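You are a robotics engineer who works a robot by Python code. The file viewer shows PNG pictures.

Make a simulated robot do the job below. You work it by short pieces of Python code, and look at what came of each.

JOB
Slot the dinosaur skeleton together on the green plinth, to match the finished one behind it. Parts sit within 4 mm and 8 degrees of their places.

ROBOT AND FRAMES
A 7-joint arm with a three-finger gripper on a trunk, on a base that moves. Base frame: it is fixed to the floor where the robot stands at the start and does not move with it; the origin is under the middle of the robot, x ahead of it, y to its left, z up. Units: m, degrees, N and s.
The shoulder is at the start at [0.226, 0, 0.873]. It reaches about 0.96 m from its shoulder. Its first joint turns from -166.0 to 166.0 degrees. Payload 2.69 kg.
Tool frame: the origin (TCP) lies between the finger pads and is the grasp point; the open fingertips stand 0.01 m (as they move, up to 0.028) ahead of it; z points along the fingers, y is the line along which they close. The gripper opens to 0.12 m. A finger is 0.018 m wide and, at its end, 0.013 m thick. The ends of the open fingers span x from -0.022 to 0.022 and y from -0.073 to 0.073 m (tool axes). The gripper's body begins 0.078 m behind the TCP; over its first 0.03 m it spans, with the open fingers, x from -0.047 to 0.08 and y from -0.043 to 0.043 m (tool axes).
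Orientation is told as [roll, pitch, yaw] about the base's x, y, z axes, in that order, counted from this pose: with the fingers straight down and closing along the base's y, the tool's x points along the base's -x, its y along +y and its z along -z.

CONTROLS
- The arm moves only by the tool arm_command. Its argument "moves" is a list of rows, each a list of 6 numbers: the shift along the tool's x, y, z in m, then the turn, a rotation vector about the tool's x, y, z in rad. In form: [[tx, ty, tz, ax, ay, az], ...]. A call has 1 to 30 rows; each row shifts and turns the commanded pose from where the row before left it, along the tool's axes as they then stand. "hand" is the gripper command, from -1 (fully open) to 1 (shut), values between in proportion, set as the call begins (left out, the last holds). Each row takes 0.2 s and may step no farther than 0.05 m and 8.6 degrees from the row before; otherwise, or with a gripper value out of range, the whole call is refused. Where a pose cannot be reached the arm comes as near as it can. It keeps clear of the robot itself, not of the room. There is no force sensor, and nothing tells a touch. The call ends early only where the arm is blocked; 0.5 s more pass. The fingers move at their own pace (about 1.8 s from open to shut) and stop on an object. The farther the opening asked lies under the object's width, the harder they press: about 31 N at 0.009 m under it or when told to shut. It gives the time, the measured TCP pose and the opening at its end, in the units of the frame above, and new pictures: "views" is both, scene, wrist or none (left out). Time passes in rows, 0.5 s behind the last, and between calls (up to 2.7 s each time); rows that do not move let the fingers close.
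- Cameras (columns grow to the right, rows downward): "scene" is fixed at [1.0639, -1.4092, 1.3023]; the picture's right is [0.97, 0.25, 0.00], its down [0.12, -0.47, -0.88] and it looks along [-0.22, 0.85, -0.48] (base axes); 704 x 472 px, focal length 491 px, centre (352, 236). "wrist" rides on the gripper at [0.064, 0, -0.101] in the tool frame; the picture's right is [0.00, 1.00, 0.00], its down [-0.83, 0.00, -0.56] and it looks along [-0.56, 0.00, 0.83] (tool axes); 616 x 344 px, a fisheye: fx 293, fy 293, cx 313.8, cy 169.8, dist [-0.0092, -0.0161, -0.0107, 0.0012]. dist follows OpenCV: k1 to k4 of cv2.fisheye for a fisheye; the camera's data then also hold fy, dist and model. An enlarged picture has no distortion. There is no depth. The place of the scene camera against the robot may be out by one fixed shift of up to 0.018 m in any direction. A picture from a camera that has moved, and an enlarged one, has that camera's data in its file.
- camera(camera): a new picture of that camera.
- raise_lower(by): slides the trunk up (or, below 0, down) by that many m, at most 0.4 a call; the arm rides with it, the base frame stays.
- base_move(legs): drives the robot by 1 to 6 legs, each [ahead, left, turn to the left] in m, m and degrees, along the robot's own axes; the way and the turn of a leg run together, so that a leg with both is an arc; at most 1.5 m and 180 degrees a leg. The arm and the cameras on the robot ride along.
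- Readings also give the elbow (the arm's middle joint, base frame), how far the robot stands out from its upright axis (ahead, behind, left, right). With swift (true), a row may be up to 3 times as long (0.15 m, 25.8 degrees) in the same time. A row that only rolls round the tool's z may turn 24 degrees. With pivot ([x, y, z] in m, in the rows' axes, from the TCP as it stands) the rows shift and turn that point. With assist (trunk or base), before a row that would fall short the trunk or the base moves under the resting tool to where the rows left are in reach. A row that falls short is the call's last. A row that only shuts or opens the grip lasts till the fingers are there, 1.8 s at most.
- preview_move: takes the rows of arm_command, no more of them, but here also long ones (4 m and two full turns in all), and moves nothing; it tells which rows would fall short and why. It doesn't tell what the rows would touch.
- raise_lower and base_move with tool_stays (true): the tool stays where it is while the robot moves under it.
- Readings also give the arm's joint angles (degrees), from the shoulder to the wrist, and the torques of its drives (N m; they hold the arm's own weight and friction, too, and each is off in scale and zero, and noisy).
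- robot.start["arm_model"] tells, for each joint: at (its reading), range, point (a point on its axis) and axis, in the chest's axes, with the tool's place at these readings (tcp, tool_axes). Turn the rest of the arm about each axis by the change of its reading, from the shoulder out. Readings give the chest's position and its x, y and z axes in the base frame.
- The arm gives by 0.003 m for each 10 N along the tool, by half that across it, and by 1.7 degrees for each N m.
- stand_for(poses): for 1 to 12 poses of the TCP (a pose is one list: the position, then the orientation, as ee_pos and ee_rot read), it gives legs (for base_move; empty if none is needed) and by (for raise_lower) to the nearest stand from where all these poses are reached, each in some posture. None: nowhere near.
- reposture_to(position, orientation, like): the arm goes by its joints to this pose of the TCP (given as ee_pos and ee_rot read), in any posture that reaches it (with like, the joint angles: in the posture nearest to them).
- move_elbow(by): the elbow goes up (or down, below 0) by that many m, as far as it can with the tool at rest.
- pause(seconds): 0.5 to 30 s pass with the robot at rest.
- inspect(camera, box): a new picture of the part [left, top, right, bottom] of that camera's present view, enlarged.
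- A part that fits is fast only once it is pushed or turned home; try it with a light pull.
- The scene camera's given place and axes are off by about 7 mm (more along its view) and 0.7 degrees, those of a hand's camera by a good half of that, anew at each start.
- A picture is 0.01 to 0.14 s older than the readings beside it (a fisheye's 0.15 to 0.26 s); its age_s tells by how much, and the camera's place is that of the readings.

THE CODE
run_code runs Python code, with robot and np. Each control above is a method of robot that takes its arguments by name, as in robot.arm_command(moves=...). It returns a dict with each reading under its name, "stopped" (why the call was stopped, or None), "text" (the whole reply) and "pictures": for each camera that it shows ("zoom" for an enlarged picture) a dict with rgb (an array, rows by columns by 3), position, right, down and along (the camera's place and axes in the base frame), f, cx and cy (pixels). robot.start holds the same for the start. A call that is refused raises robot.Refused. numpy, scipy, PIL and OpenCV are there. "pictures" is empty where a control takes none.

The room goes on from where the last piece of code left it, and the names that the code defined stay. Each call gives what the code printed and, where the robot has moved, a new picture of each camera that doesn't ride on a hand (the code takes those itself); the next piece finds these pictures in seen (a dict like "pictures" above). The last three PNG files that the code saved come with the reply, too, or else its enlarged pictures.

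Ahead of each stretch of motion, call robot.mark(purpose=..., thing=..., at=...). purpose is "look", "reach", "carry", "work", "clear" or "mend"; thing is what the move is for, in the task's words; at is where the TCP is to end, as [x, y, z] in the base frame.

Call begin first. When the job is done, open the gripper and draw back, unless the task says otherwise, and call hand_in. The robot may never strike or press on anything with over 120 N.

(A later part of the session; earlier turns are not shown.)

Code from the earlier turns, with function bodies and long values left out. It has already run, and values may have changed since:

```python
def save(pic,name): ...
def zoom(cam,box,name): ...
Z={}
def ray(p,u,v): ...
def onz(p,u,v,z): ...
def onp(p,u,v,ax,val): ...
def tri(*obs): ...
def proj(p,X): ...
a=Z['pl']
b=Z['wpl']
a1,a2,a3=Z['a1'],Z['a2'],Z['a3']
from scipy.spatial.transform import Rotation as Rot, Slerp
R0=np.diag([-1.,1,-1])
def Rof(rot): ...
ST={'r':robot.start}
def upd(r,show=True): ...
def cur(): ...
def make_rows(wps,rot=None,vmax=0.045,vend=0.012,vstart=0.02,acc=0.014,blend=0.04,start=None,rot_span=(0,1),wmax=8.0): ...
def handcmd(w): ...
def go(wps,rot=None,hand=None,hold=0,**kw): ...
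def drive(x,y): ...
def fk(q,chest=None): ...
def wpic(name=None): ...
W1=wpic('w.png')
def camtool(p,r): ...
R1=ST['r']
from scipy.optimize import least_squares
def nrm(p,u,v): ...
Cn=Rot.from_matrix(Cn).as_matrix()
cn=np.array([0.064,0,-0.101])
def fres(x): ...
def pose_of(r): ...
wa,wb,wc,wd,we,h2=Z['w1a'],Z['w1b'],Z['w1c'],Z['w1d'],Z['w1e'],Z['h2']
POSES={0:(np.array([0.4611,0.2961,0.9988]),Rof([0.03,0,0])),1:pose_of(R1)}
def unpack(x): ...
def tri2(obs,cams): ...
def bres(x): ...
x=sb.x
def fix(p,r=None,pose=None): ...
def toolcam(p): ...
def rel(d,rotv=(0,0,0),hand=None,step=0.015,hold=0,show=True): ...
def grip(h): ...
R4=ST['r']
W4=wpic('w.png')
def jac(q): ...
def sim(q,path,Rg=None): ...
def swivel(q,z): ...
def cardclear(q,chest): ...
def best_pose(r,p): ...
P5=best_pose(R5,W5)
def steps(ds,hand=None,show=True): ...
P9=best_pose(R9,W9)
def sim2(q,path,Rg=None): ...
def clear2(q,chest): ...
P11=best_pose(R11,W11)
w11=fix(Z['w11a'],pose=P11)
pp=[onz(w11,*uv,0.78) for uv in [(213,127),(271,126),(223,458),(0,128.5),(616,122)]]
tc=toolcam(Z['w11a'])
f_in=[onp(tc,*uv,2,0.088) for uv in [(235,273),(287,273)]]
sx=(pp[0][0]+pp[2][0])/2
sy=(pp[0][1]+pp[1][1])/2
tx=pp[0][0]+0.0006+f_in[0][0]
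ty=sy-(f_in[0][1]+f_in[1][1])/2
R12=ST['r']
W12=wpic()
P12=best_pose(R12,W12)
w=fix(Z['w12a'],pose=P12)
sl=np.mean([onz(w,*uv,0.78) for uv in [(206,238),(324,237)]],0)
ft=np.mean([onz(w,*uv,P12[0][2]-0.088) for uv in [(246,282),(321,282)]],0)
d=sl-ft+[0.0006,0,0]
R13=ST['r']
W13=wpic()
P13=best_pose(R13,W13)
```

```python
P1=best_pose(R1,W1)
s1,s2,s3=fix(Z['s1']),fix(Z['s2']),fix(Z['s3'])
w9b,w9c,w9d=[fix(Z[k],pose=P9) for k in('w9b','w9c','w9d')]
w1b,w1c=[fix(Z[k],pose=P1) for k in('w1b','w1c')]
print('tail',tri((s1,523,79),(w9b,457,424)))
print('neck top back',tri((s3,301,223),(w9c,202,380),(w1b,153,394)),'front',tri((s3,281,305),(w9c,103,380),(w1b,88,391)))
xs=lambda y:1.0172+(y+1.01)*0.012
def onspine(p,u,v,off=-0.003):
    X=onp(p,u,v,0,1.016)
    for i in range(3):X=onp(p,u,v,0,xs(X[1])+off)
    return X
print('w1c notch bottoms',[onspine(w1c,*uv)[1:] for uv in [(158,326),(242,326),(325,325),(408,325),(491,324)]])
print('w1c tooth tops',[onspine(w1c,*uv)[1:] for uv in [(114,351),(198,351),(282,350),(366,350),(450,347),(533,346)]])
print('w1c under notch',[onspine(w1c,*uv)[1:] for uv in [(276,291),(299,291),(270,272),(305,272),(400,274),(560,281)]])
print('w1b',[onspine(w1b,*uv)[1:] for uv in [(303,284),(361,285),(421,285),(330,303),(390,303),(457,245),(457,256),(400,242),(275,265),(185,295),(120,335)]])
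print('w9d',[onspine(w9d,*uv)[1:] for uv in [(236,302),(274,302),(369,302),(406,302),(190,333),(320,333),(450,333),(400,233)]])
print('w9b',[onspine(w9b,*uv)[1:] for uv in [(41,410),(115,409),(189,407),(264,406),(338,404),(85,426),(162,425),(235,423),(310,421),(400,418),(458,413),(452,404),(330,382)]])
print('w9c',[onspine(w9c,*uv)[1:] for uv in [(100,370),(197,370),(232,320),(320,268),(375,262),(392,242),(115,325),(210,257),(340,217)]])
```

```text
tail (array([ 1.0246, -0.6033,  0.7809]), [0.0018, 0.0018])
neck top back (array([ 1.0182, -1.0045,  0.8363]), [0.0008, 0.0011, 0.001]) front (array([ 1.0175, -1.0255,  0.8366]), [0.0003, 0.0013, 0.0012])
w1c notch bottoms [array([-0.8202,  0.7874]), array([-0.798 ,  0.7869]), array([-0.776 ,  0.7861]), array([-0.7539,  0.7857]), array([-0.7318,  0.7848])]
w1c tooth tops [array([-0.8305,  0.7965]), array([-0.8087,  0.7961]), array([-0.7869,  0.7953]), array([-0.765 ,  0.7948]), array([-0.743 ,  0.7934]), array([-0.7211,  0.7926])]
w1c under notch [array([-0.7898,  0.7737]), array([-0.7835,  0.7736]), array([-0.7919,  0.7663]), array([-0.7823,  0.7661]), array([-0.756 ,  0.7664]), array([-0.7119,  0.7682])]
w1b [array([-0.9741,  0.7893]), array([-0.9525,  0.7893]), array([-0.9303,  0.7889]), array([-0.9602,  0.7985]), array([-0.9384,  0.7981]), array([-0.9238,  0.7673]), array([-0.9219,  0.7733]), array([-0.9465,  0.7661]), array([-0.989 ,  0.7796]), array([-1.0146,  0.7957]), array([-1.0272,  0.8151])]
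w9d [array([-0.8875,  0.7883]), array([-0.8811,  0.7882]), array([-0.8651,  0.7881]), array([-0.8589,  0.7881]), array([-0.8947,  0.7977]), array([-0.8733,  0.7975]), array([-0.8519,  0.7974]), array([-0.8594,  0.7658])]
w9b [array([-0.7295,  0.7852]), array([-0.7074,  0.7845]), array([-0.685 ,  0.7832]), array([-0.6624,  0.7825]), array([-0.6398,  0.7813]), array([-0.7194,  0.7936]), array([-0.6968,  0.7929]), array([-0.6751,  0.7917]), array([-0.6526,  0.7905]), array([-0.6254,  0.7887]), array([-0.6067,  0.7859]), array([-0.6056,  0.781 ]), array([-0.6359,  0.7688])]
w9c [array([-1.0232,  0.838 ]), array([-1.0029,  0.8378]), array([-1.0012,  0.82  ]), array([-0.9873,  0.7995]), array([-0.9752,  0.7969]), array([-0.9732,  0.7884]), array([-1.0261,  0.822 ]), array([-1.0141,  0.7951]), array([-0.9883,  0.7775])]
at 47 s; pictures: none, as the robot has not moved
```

```python
robot.mark(purpose='clear',thing='second leg piece',at=[0.99,0.05,0.96])
grip(0.62)
wps=[[0.9472,0.0655,0.92],[1.012,0.05,0.955]]
rows=make_rows([[0.9472,0.0655,0.895]],vmax=0.025,vstart=0.015,vend=0.025)
p_=(np.array([0.9472,0.0655,0.895]),cur()[1])
rows+=make_rows([[0.9472,0.0655,0.94],[1.012,0.05,0.955]],rot=[0,0,-90.6],start=p_,blend=0.03,wmax=8.5)
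print(len(rows),robot.preview_move(moves=rows)['text'])
upd(robot.arm_command(moves=rows))
Z['h14']=zoom('scene',[375,115,492,193],'z2.png')
R14=ST['r'];W14=wpic('w.png');P14=best_pose(R14,W14)
```

```text
t 48.1 pos [0.9465, 0.0654, 0.8534] rot [-0.2, 0.2, 0.2] w 0.0229 elbow [0.7068, -0.2005, 1.0995] base [0.1795, -0.0101, -0.1] chest z 1.0241 
  q [38.4, 102.2, -92.4, 92.2, -77.8, 87.5, -127.0] tau [0.61, 20.21, 10.5, -2.47, -0.05, 0.09, -0.18] stopped None
14 every row is in reach
t 51.5 pos [1.0127, 0.0492, 0.9568] rot [-0.3, 0.4, -90.5] w 0.0229 elbow [0.7145, -0.1521, 1.1526] base [0.1795, -0.0101, -0.1] chest z 1.0247 
  q [30.9, 111.3, -93.6, 69.8, -68.3, 93.9, -50.4] tau [0.69, 22.88, 9.07, -3.43, -0.04, 0.01, -0.12] stopped None
at 51 s; pictures: scene, z2.png, w.png
```

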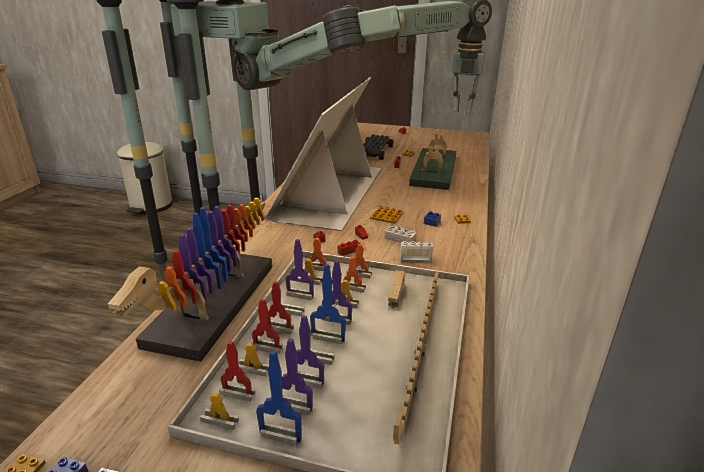

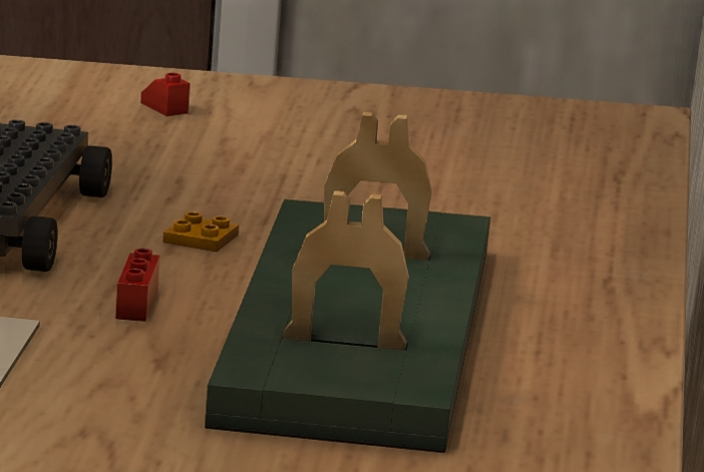

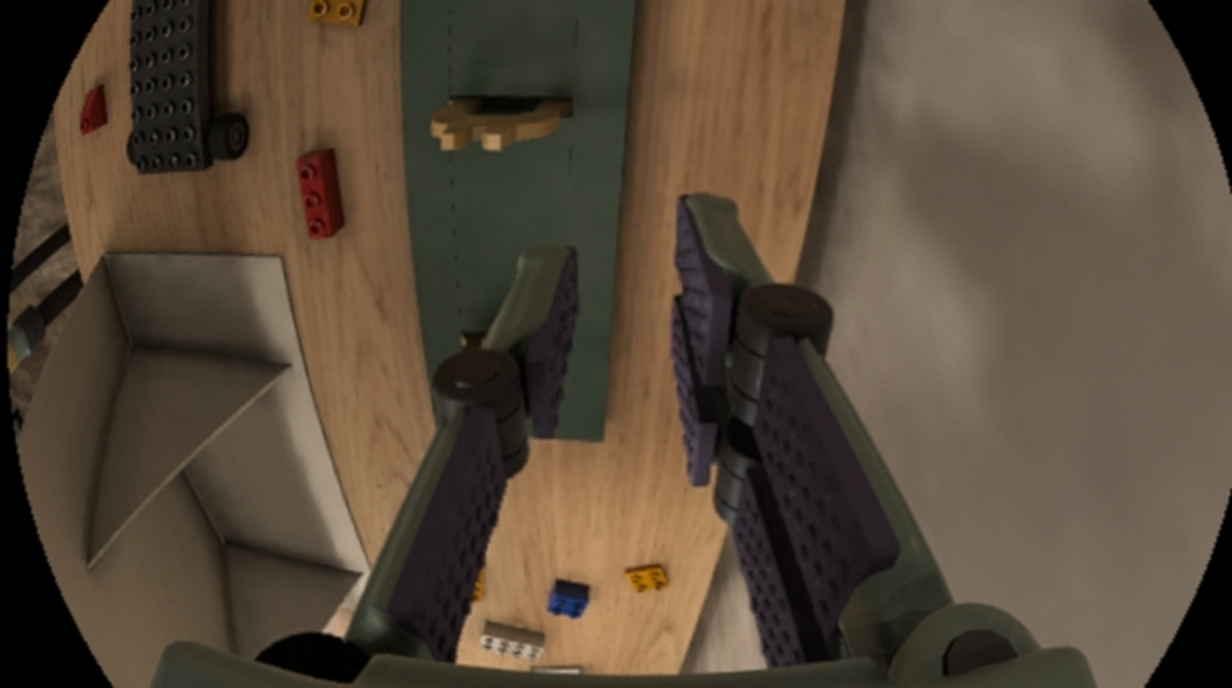

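```python
W14=wpic();P14=best_pose(R14,W14)
Z['w14a']=zoom('wrist',[195,10,325,110],'z1.png')
Z['w14b']=zoom('wrist',[230,180,370,320],'z2.png')
robot.mark(purpose='reach',thing='spine',at=[1.022,-0.837,0.804])
drive(0.187,-0.896)
```

```text
t 58.5 pos [1.0228, -0.8289, 0.9552] rot [-0.1, 0.6, -89.9] w 0.0229 elbow [0.7222, -1.0313, 1.154] base [0.1939, -0.8912, 0.1] chest z 1.0259 
  q [31.0, 111.3, -93.6, 70.1, -68.4, 93.7, -50.5] tau [0.23, 22.38, 9.11, -3.63, -0.07, 0.11, -0.14] stopped None
at 59 s; pictures: scene, z1.png, z2.png
```

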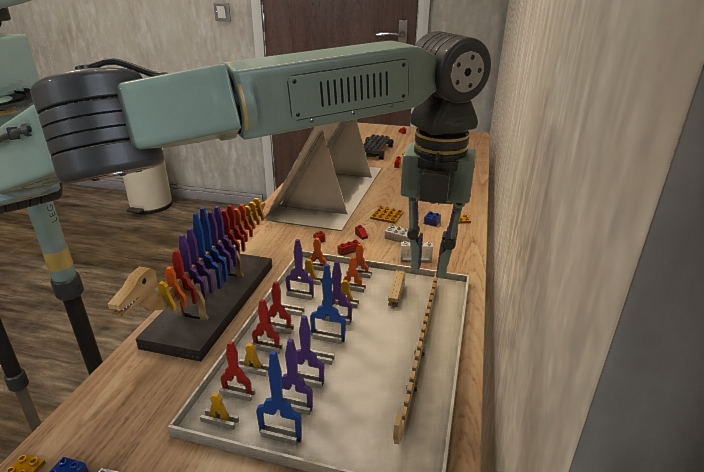

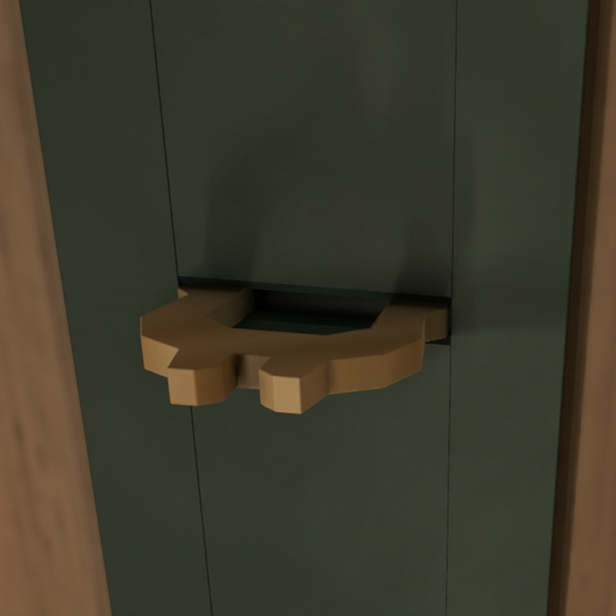

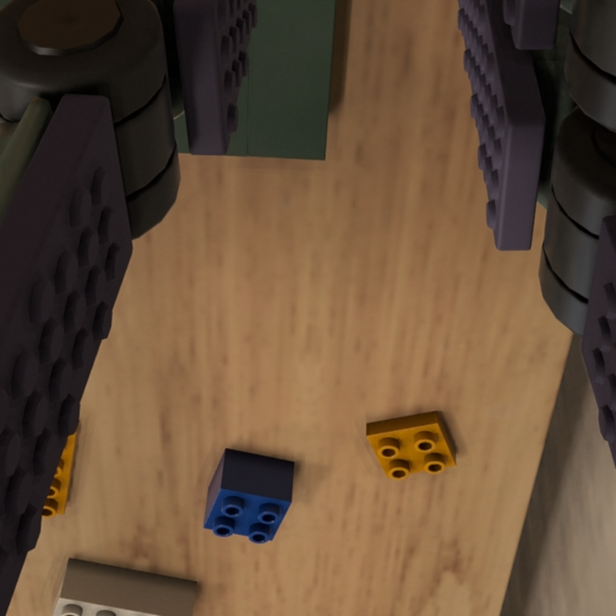

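```python
R15=ST['r'];W15=wpic('w.png');P15=best_pose(R15,W15);print(P15[0])
Z['w15a']=zoom('wrist',[255,0,375,120],'z1.png')
Z['w15b']=zoom('wrist',[255,120,375,320],'z2.png')
```

```text
[ 1.0221 -0.8293  0.9554]
at 59 s; pictures: w.png, z1.png, z2.png
```

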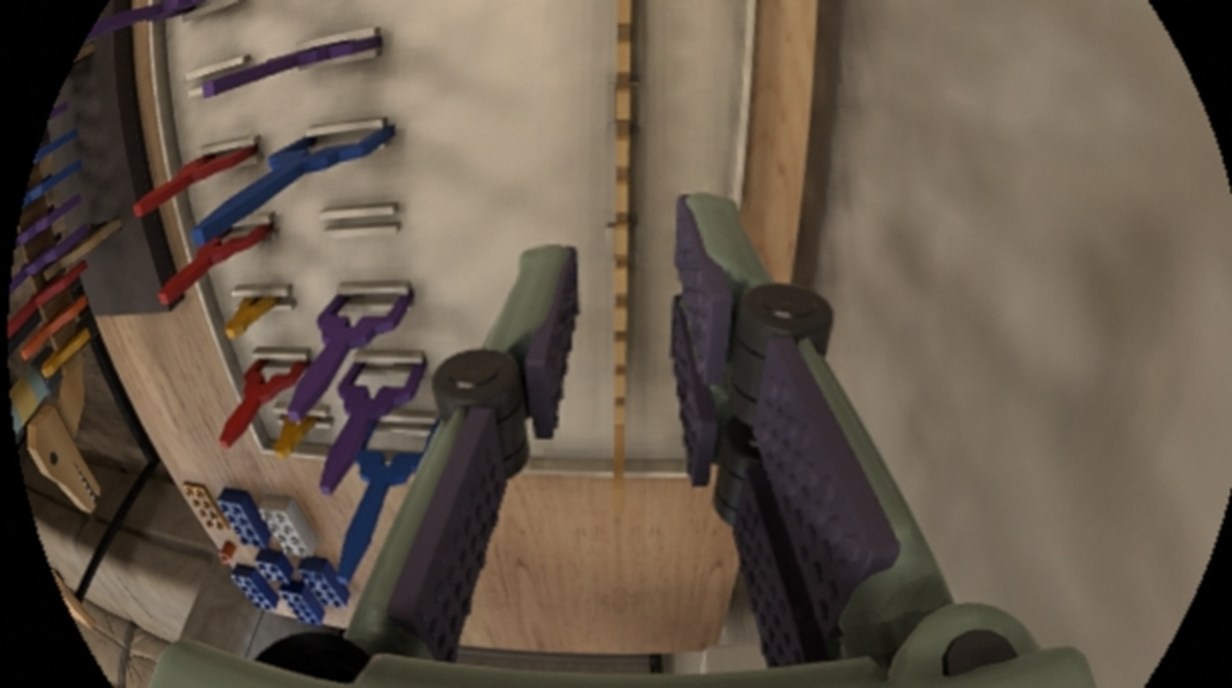

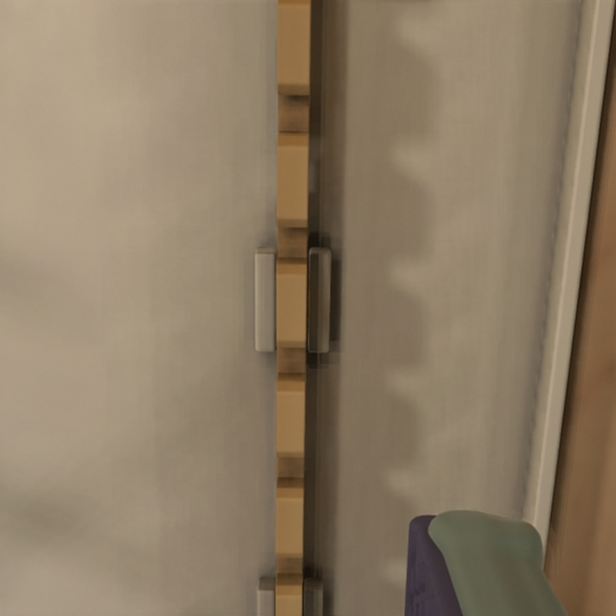

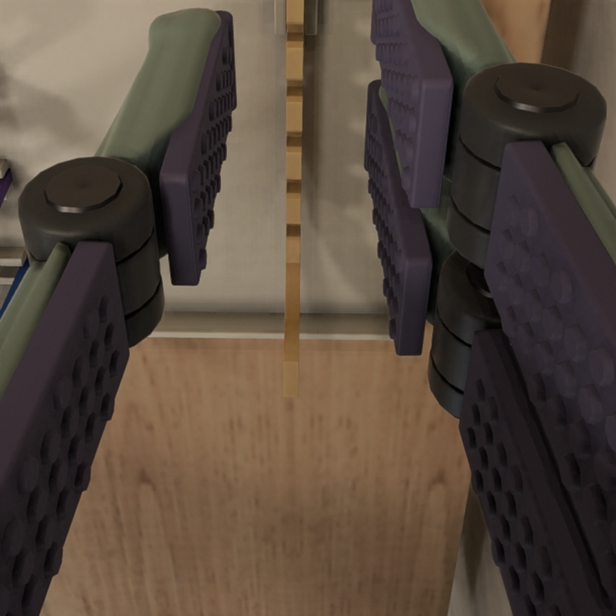

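```python
POSES={0:POSES[0],1:P1,4:best_pose(R4,W4),5:P5,9:P9,11:P11,12:P12,14:P14,15:P15}
z=Z
PTS=[
[('s',a,271,115),(0,b,478,309),(5,z['w5b'],497,140)],[('s',a,489,133),(0,b,496,381),(5,z['w5b'],357,532)],[('s',a,183,145),(0,b,454,260)],
[('s',a,189,311),(5,z['w5c'],107,76),(11,z['w11b'],40,164)],[('s',a,446,337),(5,z['w5c'],171,582),(11,z['w11b'],192,553),(14,z['w14b'],325,159)],
[(5,z['w5a'],271,80),(11,z['w11b'],324,267)],[(5,z['w5a'],325,79),(11,z['w11b'],358,266)],[(5,z['w5a'],323,400),(11,z['w11b'],409,474)],
[(5,z['w5b'],179,250),(11,z['w11a'],213,127),(12,z['w12a'],206,238)],[(5,z['w5b'],212,249),(11,z['w11a'],271,126),(12,z['w12a'],324,237),(14,z['w14a'],177,276)],
[(5,z['w5b'],132,458),(11,z['w11a'],223,458),(14,z['w14a'],451,345)],[(5,z['w5b'],163,458),(14,z['w14a'],452,297)],
[(4,z['w4a'],227,162),(14,z['w14b'],224,526)],[(4,z['w4a'],216,213),(14,z['w14b'],259,533)],
[('s',z['h14'],339,193),(11,z['w11b'],230,411)],[('s',z['h14'],375,196),(11,z['w11b'],257,485)],
[('s',z['h14'],369,114),(14,z['w14a'],182,386)],[('s',z['h14'],402,117),(14,z['w14a'],287,394)],
[('s',a3,422,174),(1,wc,321,116)],[('s',a2,348,208),(1,wb,188,127),(9,z['w9a'],24,370)],
[('s',a3,455,73),(1,we,263,278)],[('s',a3,493,63),(1,we,276,298)],[('s',a3,531,52),(1,we,289,317)],
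[('s',a3,103,217),(1,wa,299,331)],[('s',a3,158,226),(1,wa,298,447)],
[('s',a3,307,41),(1,we,185,243)],[('s',a3,557,77),(1,we,130,406)],
[('s',a2,204,38),(1,z['w1d'],40,14)],[('s',a3,191,48),(1,z['w1d'],479,54)],
[('s',z['s3'],301,223),(1,wb,153,394),(9,z['w9c'],202,380),(15,z['w15b'],290,362)],[('s',z['s3'],281,305),(1,wb,88,391),(9,z['w9c'],103,380),(15,z['w15b'],290,396)],
[('s',z['s1'],523,79),(9,z['w9b'],454,423)],
[(15,z['w15a'],293,45),(1,wc,366,357)],[(15,z['w15a'],292,179),(1,wc,282,357)],[(15,z['w15a'],291.5,303),(1,wc,198,358)],[(15,z['w15a'],290.5,418),(1,wc,114,358)],[(15,z['w15a'],290,521),(9,z['w9d'],453,346)],
]
x0=np.r_[x[:18],np.zeros(6*len(POSES))]
sb=least_squares(bres,x0,x_scale=0.001,loss='soft_l1')
x=sb.x;print(x[:3],np.degrees(x[3:6]),x[6:12],x[12:15],np.degrees(x[15:18]));print(x[18:].reshape(-1,6)*1000);print(np.round(sb.fun[35:-6*len(POSES)],1))
print(np.sqrt(np.diag(np.linalg.inv(sb.jac.T@sb.jac)))[:18])
cams,tools=unpack(x)
for obs in PTS: print(tri2(obs,cams))
```

```text
[0.0023 0.0007 0.0009] [ 0.5888 -0.1715 -0.3024] [ 0.0276 -0.0196  0.0139  0.0089  0.0019  0.0131] [-0.0002  0.0015 -0.0161] [ 0.2975 -0.1743 -0.4365]
[[ -0.1233  -0.012   -0.1744  -0.2903   1.4431   0.1503]
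 [ -0.1129   0.3342   0.1633  -3.2991  -0.5019   0.494 ]
 [ -0.38     0.0762  -0.1031  -0.2296   0.9831   0.0767]
 [  0.2217  -0.2282  -0.2258   0.9206  -0.4865   0.5291]
 [  0.1959  -0.3655  -0.0725   0.4243   0.6366   0.3092]
 [  0.2665  -1.3745   0.0955   1.6444  -0.721    0.4905]
 [  1.0719   0.1708   0.1099  -0.1856  -0.6241  -0.0282]
 [ -3.0704   1.0472   0.1344   1.1127   0.3965 -75.9351]
 [ -0.0193   0.0312   0.0861  -0.0168  -0.0403   0.2522]]
[-0.1 -0.3 -0.2 -0.4  0.2  1.1  0.1 -0.2  0.1  0.  -0.4 -0.4  0.1 -0.1 -0.  -0.1 -0.5  0.   0.5  0.4 -0.1  0.6  0.  -0.   0.2  0.1  0.  -0.6  0.3  0.3  0.
  0.1 -0.  -0.1 -0.  -0.1  0.   0.  -0.  -0.1  0.   0.   0.  -0.5  0.2  0.4 -0.2  0.7  0.4 -0.4 -0.4  0.2  0.2 -0.1  0.5  0.1 -0.6  0.5 -0.3  0.5 -1.  -1.
 -0.5  0.6 -0.9 -0.7  0.1 -0.3  0.2  0.1  0.1 -0.5  0.3  0.2 -0.1  0.   0.1  0.2  0.4 -0.1 -0.3 -0.8 -0.1 -0.   0.4  0.   0.6  0.2 -1.8 -0.   0.  -0.  -0.
 -0.1 -0.8 -0.1  0.6 -0.3 -0.2  1.3 -0.2  0.2  0.1  0.2  0.  -0.  -0.  -0.   0.1 -0.1 -0.1 -0.1  0.  -0.  -0.  -0.   0.3 -0.1 -0.4 -0.6 -1.3  0.9  0.6  1.
 -1.4  1.5  0.8  1.1  1.  -0.3 -0.8 -1.3 -0.5  0.3  0.4  0.7  0.5 -0.6 -0.6 -0.1 -0.4  0.1  0.1 -0.6 -0.2  0.8  1.   0.6  0.  -0.8 -0.3  0.6  0.1 -0.1 -0.1
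 -0.1  0.  -0.6 -0.4 -0.  -0.   0.2  0.1 -0.  -0.   0.3  0.2 -0.  -0.  -0.2 -0.1  0.   0.1  0.1  0.2 -0.1  0.  -0.2 -0.9  0.6  1.5 -2.2  0.3  0.4 -0.   0.1
 -1.3  0.4 -0.2 -0.6]
[0.0006 0.0003 0.002  0.0034 0.0023 0.0021 0.0019 0.0019 0.0002 0.0002 0.0002 0.0002 0.0025 0.0024 0.003  0.0023 0.0024 0.0035]
[0.8937 0.1401 0.7775]
[1.0034 0.1399 0.7779]
[0.8521 0.1241 0.7627]
[ 0.8956 -0.1431  0.7797]
[ 1.0059 -0.1423  0.7795]
[ 0.9208 -0.0746  0.7779]
[ 0.9205 -0.0645  0.7786]
[ 0.9798 -0.064   0.7798]
[0.9194 0.0595 0.7782]
[0.9193 0.0696 0.7771]
[0.9797 0.0599 0.7768]
[0.9799 0.0699 0.7767]
[ 0.9725 -0.355   0.7831]
[ 0.9878 -0.359   0.7832]
[ 0.9416 -0.0695  0.8517]
[ 0.9586 -0.0689  0.8517]
[0.941  0.0642 0.8505]
[0.9582 0.0641 0.8502]
[ 0.8729 -0.7706  0.8795]
[ 0.8704 -0.918   0.8805]
[ 0.8185 -0.5476  0.7811]
[ 0.8296 -0.5361  0.7808]
[ 0.8407 -0.5242  0.7807]
[ 0.7784 -0.7697  0.8495]
[ 0.7953 -0.7702  0.8497]
[ 0.788  -0.6206  0.8279]
[ 0.8732 -0.6223  0.8276]
[ 0.7864 -0.8166  0.8541]
[ 0.7874 -0.7197  0.8785]
[ 1.017  -1.0036  0.8368]
[ 1.0166 -1.0243  0.8367]
[ 1.0215 -0.6083  0.7823]
[ 1.0194 -0.7649  0.7927]
[ 1.0192 -0.7866  0.7931]
[ 1.0191 -0.8085  0.7938]
[ 1.0189 -0.8305  0.7944]
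[ 1.0188 -0.8526  0.7944]
at 59 s; pictures: none, as the robot has not moved
```

```python
CAL={'c':cn+x[:3],'C':Cn@Rot.from_rotvec(x[3:6]).as_matrix(),'S':cams['s']}
go([[1.0189,-0.837,0.87],[1.0189,-0.837,0.8055]],rot=[0,0,-90.6],vmax=0.035,vend=0.006,acc=0.01,start=P15,hold=1)
Z['w16p']=zoom('wrist',[255,0,375,200],'z1.png')
Z['h16p']=zoom('scene',[360,300,477,378],'z2.png')
```

```text
t 60.3 pos [1.02, -0.8363, 0.8058] rot [-0.1, -0.2, -90.5] w 0.0229 elbow [0.7342, -1.051, 1.0881] base [0.1939, -0.891, 0.1] chest z 1.0259 
  q [33.1, 100.9, -101.3, 77.7, -76.8, 81.8, -46.6] tau [0.7, 22.98, 10.01, -2.58, -0.13, 0.05, -0.12] stopped None
at 60 s; pictures: scene, z1.png, z2.png
```

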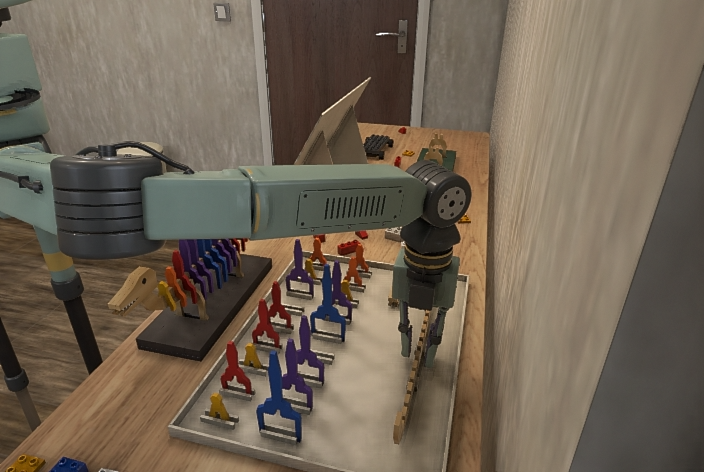

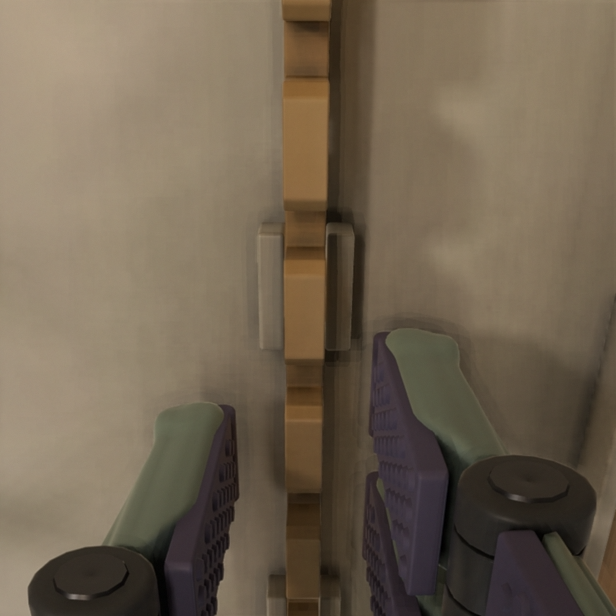

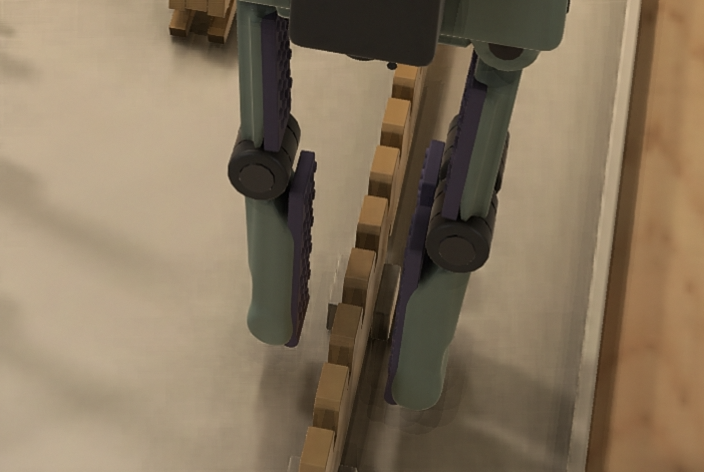

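```python
grip(1)
R16=ST['r'];W16=wpic();P16=best_pose(R16,W16)
Z['w16a']=zoom('wrist',[255,0,375,200],'z1.png')
assert 0.004<R16['grip_width']<0.008
robot.mark(purpose='carry',thing='spine',at=[0.949,0.015,0.875])
go([[1.0189,-0.837,0.88],[0.957,-0.81,0.95]],rot=[0,0,-90],blend=0.04,vmax=0.035,vstart=0.008,acc=0.008,vend=0.01,start=P16,hold=1)
R17=ST['r'];W17=wpic();P17=best_pose(R17,W17)
Z['w17a']=zoom('wrist',[255,0,375,200],'z2.png')
Z['h17']=zoom('scene',[280,170,480,370],'z3.png')
```

```text
t 61.2 pos [1.02, -0.8364, 0.8058] rot [0.2, 0.0, -90.4] w 0.0064 elbow [0.732, -1.0537, 1.0882] base [0.1939, -0.891, 0.1] chest z 1.0259 
  q [33.4, 101.0, -101.3, 78.3, -77.1, 81.3, -46.3] tau [0.41, 22.03, 9.68, -2.9, -0.09, 0.11, -0.17] stopped None
t 63.4 pos [0.9583, -0.8076, 0.9513] rot [-0.2, -0.4, -90.6] w 0.0064 elbow [0.7049, -1.0689, 1.1562] base [0.194, -0.891, 0.1] chest z 1.0258 
  q [37.6, 110.9, -88.0, 87.4, -69.2, 93.1, -38.5] tau [0.03, 19.28, 9.74, -4.05, -0.05, 0.16, -0.17] stopped None
at 63 s; pictures: scene, z1.png, z2.png, z3.png
```

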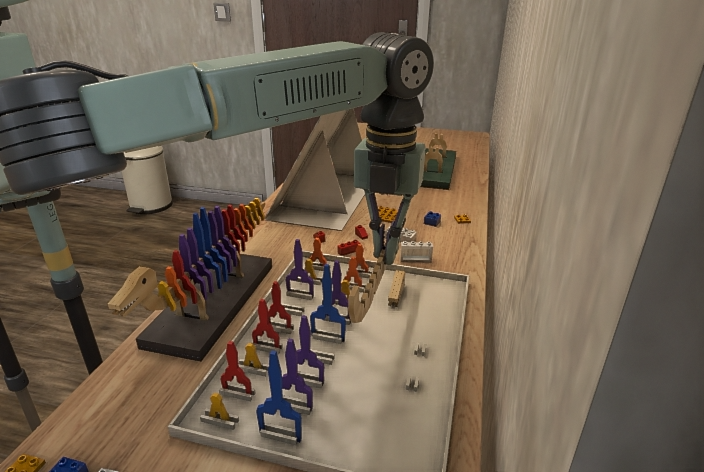

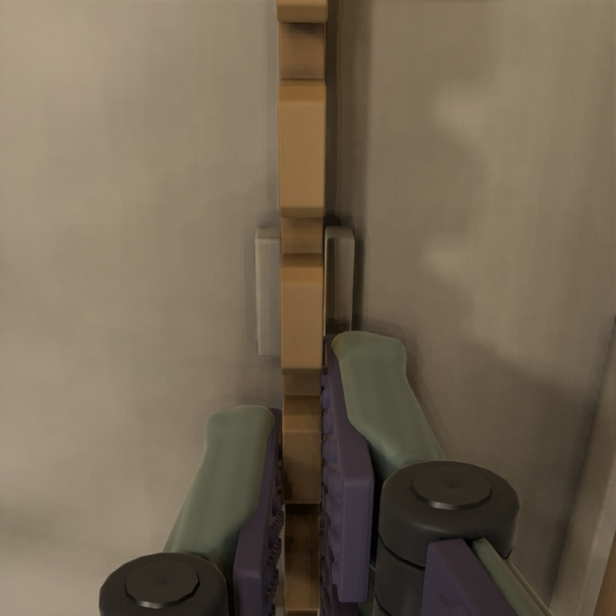

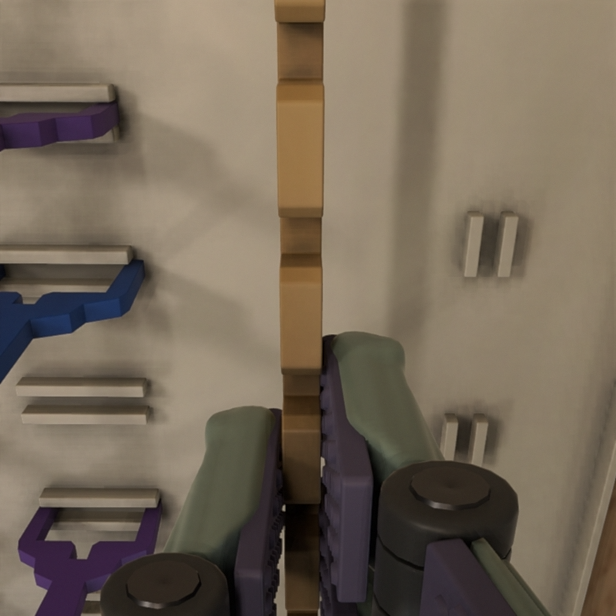

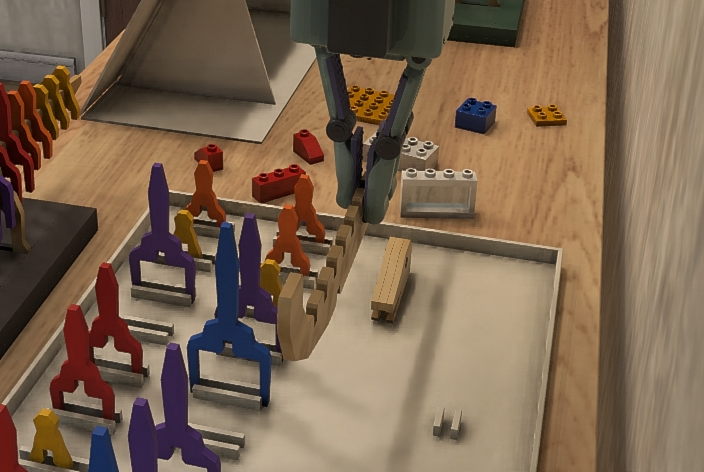

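```python
drive(0.186,-0.068)
R18=ST['r'];W18=wpic('w.png');P18=best_pose(R18,W18);print(P18[0],Rot.from_matrix(P18[1]@R0).as_euler('xyz',degrees=True))
Z['w18a']=zoom('wrist',[255,0,375,120],'z1.png')
Z['w18b']=zoom('wrist',[255,170,375,340],'z2.png')
```

```text
t 70.0 pos [0.9492, 0.0154, 0.9516] rot [-0.1, -0.3, -90.7] w 0.0064 elbow [0.6995, -0.2427, 1.1547] base [0.1842, -0.0678, 0.1] chest z 1.0269 
  q [37.6, 110.9, -88.0, 87.4, -69.2, 93.0, -38.5] tau [0.73, 19.54, 9.89, -3.61, -0.14, 0.11, -0.15] stopped None
[0.9483 0.0147 0.9509] [ -0.098   -0.3085 -90.7703]
at 70 s; pictures: scene, w.png, z1.png, z2.png
```

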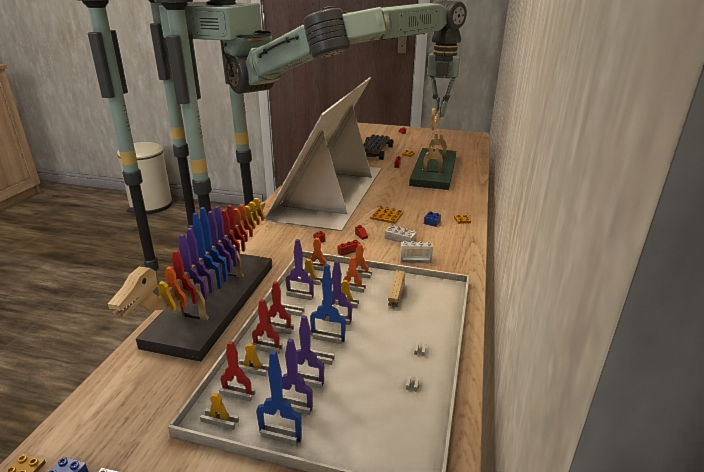

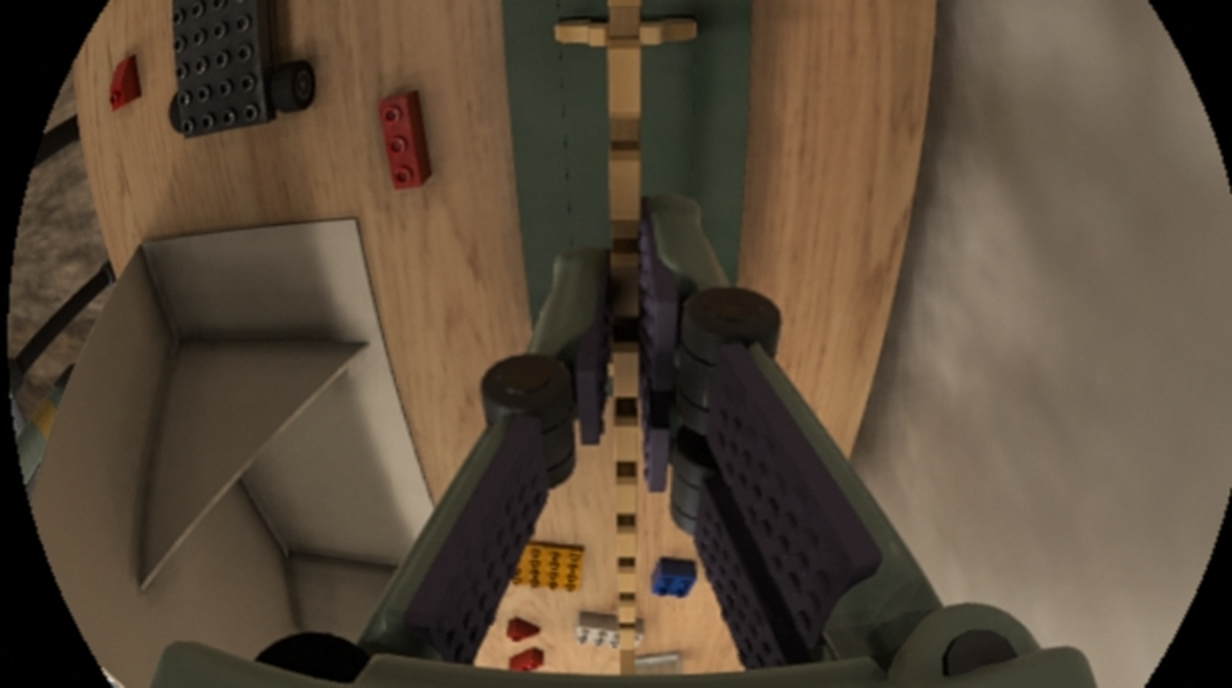

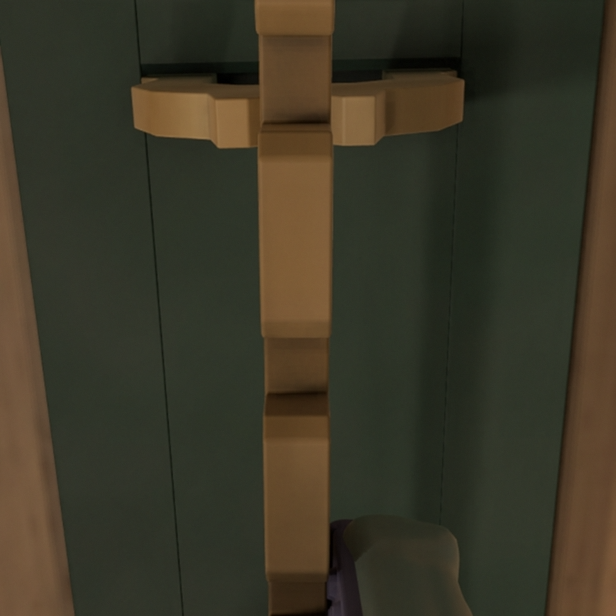

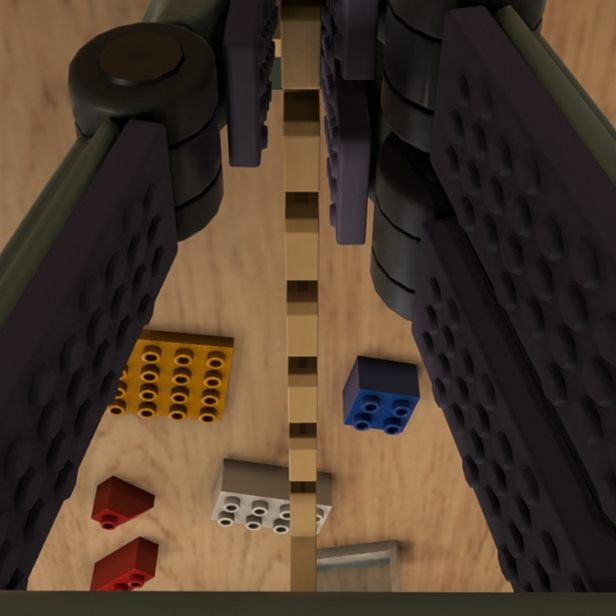

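```python
ta,tb=toolcam(Z['w18a']),toolcam(Z['w18b'])
for zt_ in (0.0115,0.013):
    print('z',zt_,'tooth 9-10',[onp(ta,*uv,2,zt_) for uv in [(258,160),(333,160),(261,320),(331,320)]],'\n  8-9',[onp(ta,*uv,2,zt_-0.0007) for uv in [(297,415),(298,572)]],'10-11 end',onp(ta,295,12,2,zt_+0.0005))
print('teeth',[onp(tb,*uv,2,0.0105)[:2] for uv in [(301,88),(301.5,190),(302,280),(302.5,357),(303,423),(303,480)]])
w=fix(Z['w18a'],pose=P18)
print('prongs',[onz(w,*uv,0.853) for uv in [(218,99),(218,147),(248,99),(248,147),(345,96),(345,144),(376,96),(376,144)]])
print('slot',[onz(w,*uv,0.78) for uv in [(141,63),(461,58),(183,616),(441,520)]])
print('notch in world',P18[0]+P18[1]@np.mean([onp(ta,*uv,2,0.0122) for uv in [(295.5,160),(296,320)]],0))
print('front notch in world',P18[0]+P18[1]@(onp(tb,302.5,357,2,0.0105)+[0.0065,0,0]))
```

```text
z 0.0115 tooth 9-10 [array([ 0.0571, -0.0034,  0.0115]), array([0.0571, 0.0026, 0.0115]), array([ 0.0451, -0.0034,  0.0115]), array([0.0451, 0.0026, 0.0115])] 
  8-9 [array([ 0.0373, -0.0003,  0.0108]), array([ 0.0228, -0.0002,  0.0108])] 10-11 end [ 0.067  -0.0005  0.012 ]
z 0.013 tooth 9-10 [array([ 0.057 , -0.0035,  0.013 ]), array([0.057 , 0.0026, 0.013 ]), array([ 0.0448, -0.0034,  0.013 ]), array([0.0448, 0.0026, 0.013 ])] 
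  8-9 [array([ 0.0369, -0.0003,  0.0123]), array([ 0.0222, -0.0002,  0.0123])] 10-11 end [ 0.067  -0.0005  0.0135]
teeth [array([-0.0222, -0.    ]), array([-0.0439,  0.0001]), array([-0.0664,  0.0002]), array([-0.0887,  0.0003]), array([-0.1106,  0.0005]), array([-0.132 ,  0.0006])]
prongs [array([0.9369, 0.0717, 0.853 ]), array([0.9366, 0.0659, 0.853 ]), array([0.9411, 0.0716, 0.853 ]), array([0.9409, 0.0658, 0.853 ]), array([0.9545, 0.0719, 0.853 ]), array([0.9545, 0.0661, 0.853 ]), array([0.9587, 0.0718, 0.853 ]), array([0.9589, 0.066 , 0.853 ])]
slot [array([0.918, 0.074, 0.78 ]), array([0.9776, 0.0742, 0.78  ]), array([ 0.9187, -0.0372,  0.78  ]), array([ 0.9785, -0.0144,  0.78  ])]
notch in world [0.9485 0.0656 0.9384]
front notch in world [ 0.9475 -0.0676  0.9408]
at 70 s; pictures: none, as the robot has not moved
```

```python
go([[0.9484,0.0152,0.900]],rot=[0,0,-89.9],vmax=0.02,vend=0.005,vstart=0.012,acc=0.008,start=P18,hold=1)
R19=ST['r'];W19=wpic();P19=best_pose(R19,W19);print(P19[0],Rot.from_matrix(P19[1]@R0).as_euler('xyz',degrees=True),clear2(R19['joint angles'],R19['chest position']))
Z['w19a']=zoom('wrist',[255,0,375,120],'z1.png')
Z['h19']=zoom('scene',[375,105,492,183],'z2.png')
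Z['w19b']=zoom('wrist',[255,130,375,250],'z3.png')
```

```text
t 71.5 pos [0.9491, 0.0143, 0.8998] rot [0.0, 0.0, -90.0] w 0.0064 elbow [0.7015, -0.2518, 1.1328] base [0.1842, -0.068, 0.1] chest z 1.0269 
  q [38.0, 107.2, -91.1, 90.6, -72.8, 88.7, -37.8] tau [0.73, 19.03, 9.98, -2.79, -0.14, 0.04, -0.13] stopped None
[0.9489 0.0136 0.9   ] [  0.0191  -0.032  -89.9542] [0.12  0.12  0.107]
at 72 s; pictures: scene, z1.png, z2.png, z3.png
```

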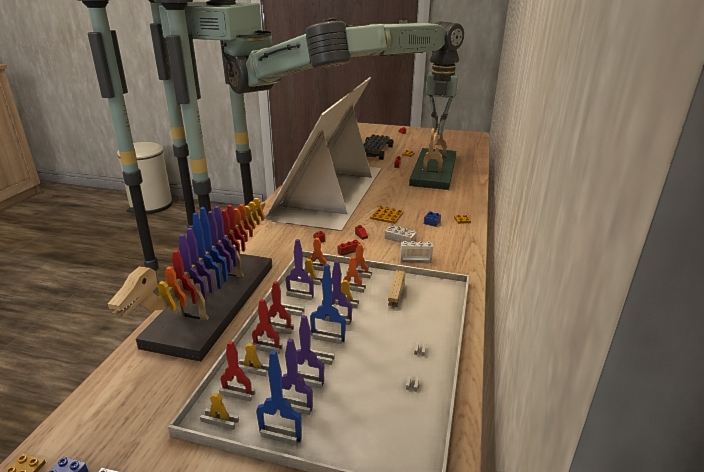

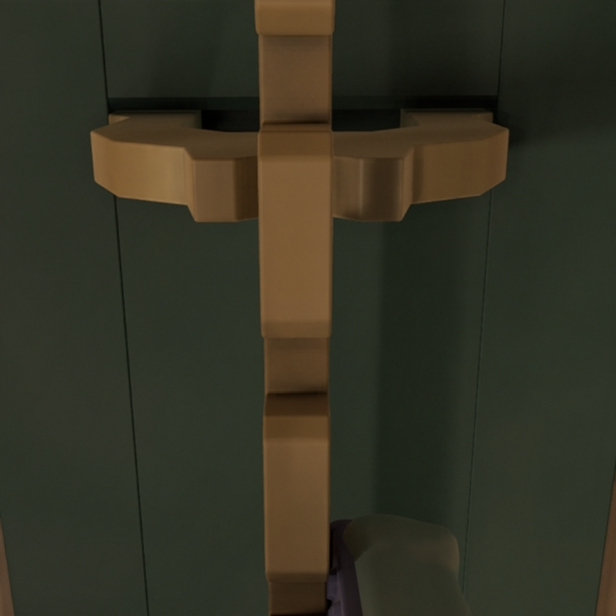

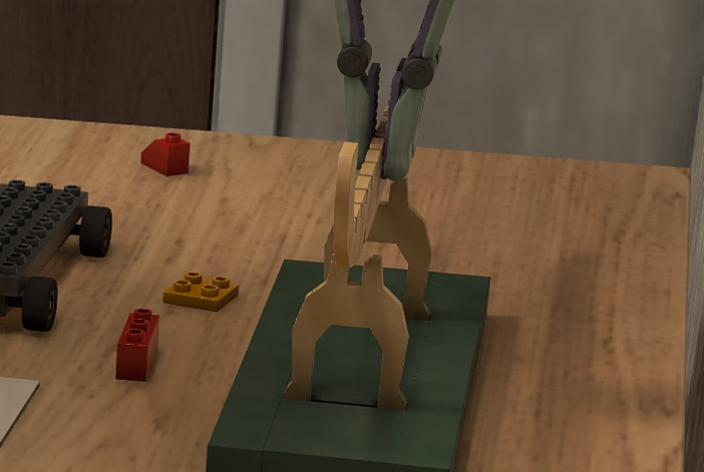

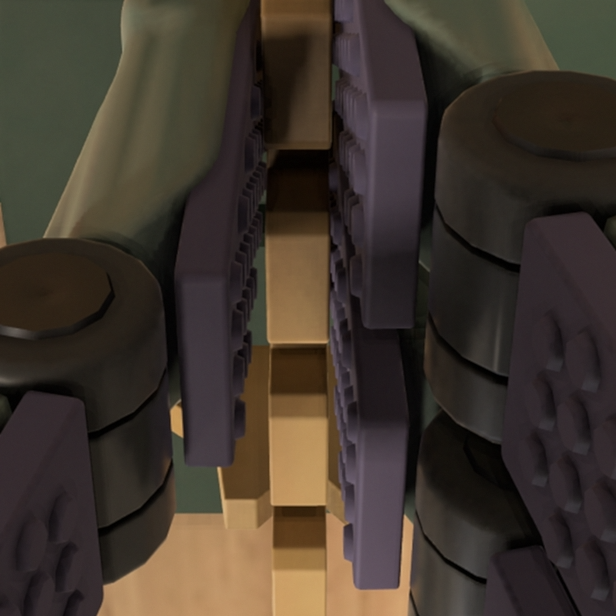

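```python
w=fix(Z['w19a'],pose=P19);wb_=fix(Z['w19b'],pose=P19)
pr=[onz(w,*uv,0.853) for uv in [(194,161),(197,222),(235,161),(237,222),(362,159),(361,221),(404,159),(402,220)]];print(pr,np.mean(pr,0))
print('slot',[onz(w,*uv,0.78) for uv in [(108,98),(498,96),(148,616),(464,616)]])
ta=toolcam(Z['w19a'])
nr=P19[0]+P19[1]@np.mean([onp(ta,*uv,2,0.0122) for uv in [(295.5,160),(296,320)]],0);print('rear notch',nr)
print('front notch',P19[0]+P19[1]@(onp(tb,302.5,357,2,0.0105)+[0.0065,0,0]))
print('front prong',[onz(wb_,*uv,0.853) for uv in [(224,499),(227,529),(257,499),(257,529)]])
h=fix(Z['h19']);print('scene: front prongs',onp(h,339,253,1,-0.068),onp(h,375,256,1,-0.068),'spine under', onp(h,358,222,1,-0.09))
```

```text
[array([0.9374, 0.0676, 0.853 ]), array([0.9375, 0.0618, 0.853 ]), array([0.9418, 0.0677, 0.853 ]), array([0.9418, 0.0618, 0.853 ]), array([0.9551, 0.0679, 0.853 ]), array([0.9552, 0.062 , 0.853 ]), array([0.9595, 0.0679, 0.853 ]), array([0.9596, 0.0621, 0.853 ])] [0.9485 0.0649 0.853 ]
slot [array([0.9186, 0.07  , 0.78  ]), array([0.9786, 0.0705, 0.78  ]), array([ 0.9192, -0.0157,  0.78  ]), array([ 0.9798, -0.0153,  0.78  ])]
rear notch [0.9485 0.0646 0.8878]
front notch [ 0.9493 -0.0686  0.8896]
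front prong [array([ 0.9384, -0.0662,  0.853 ]), array([ 0.9387, -0.0721,  0.853 ]), array([ 0.943 , -0.0662,  0.853 ]), array([ 0.943 , -0.0721,  0.853 ])]
scene: front prongs [ 0.9415 -0.068   0.8513] [ 0.9582 -0.068   0.8513] spine under [ 0.9509 -0.09    0.8737]
at 72 s; pictures: none, as the robot has not moved
```

```python
steps([[0,0,-0.004]]*4+[[0,0,-0.003]]*2+[[0,0,-0.002]]*2+[[0,0,0]])
R20=ST['r'];W20=wpic();P20=best_pose(R20,W20);print(P20[0],Rot.from_matrix(P20[1]@R0).as_euler('xyz',degrees=True))
Z['w20a']=zoom('wrist',[255,0,375,120],'z1.png')
Z['h20']=zoom('scene',[375,105,492,183],'z2.png')
Z['w20b']=zoom('wrist',[255,150,375,270],'z3.png')
```

```text
t 73.4 pos [0.9502, 0.0139, 0.8734] rot [0.0, -0.1, -90.0] w 0.0064 elbow [0.7033, -0.2509, 1.1221] base [0.1842, -0.068, 0.1] chest z 1.027 
  q [38.0, 105.4, -93.0, 91.6, -74.7, 86.7, -37.2] tau [0.44, 19.84, 10.28, -2.73, -0.06, 0.04, -0.15] stopped None
[0.9498 0.0136 0.8738] [  0.0329  -0.1233 -89.9994]
at 73 s; pictures: scene, z1.png, z2.png, z3.png
```

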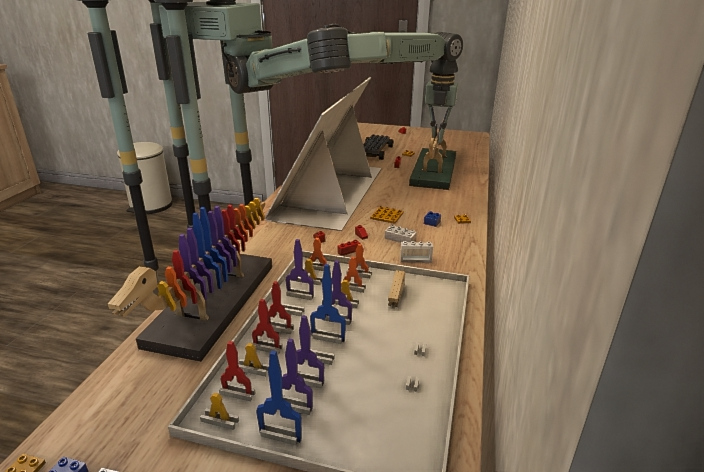

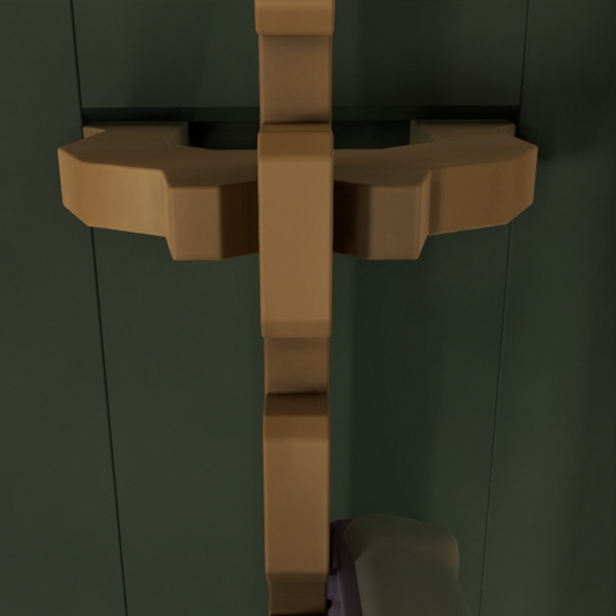

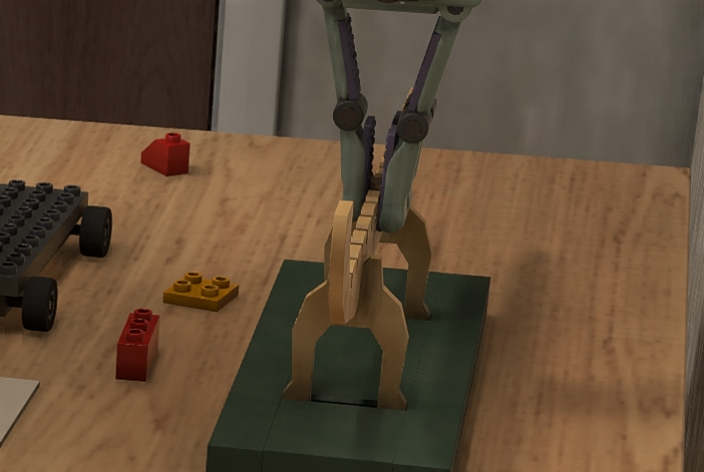

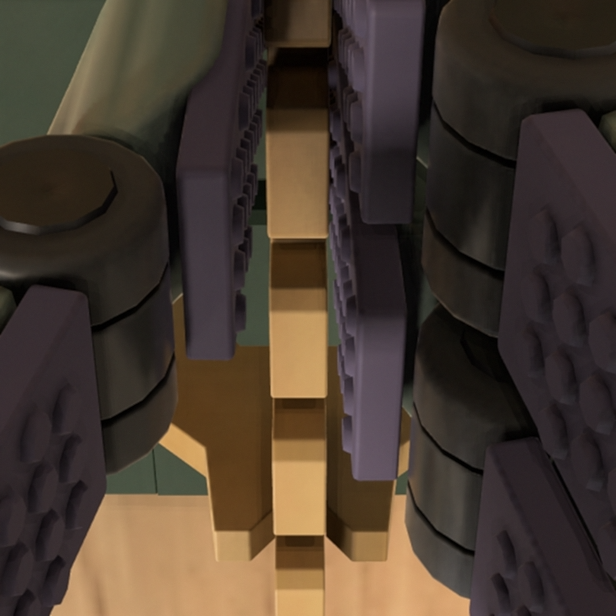

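```python
steps([[0,0,-0.0015],[0,0,-0.001],[0,0,0]])
R21=ST['r'];W21=wpic();P21=best_pose(R21,W21);print(P21[0],Rot.from_matrix(P21[1]@R0).as_euler('xyz',degrees=True))
Z['w21a']=zoom('wrist',[255,0,375,120],'z1.png')
Z['w21b']=zoom('wrist',[255,150,375,270],'z3.png')
```

```text
t 74.1 pos [0.9502, 0.014, 0.8733] rot [0.1, -0.1, -90.0] w 0.0064 elbow [0.7044, -0.2496, 1.1192] base [0.1842, -0.068, 0.1] chest z 1.0271 
  q [38.0, 105.4, -93.0, 91.7, -74.8, 86.7, -37.2] tau [0.41, 18.31, 8.74, -2.66, -0.02, 0.12, -0.12] stopped None
[0.9498 0.0137 0.8736] [  0.1288  -0.1205 -89.9964]
at 74 s; pictures: scene, z1.png, z3.png
```

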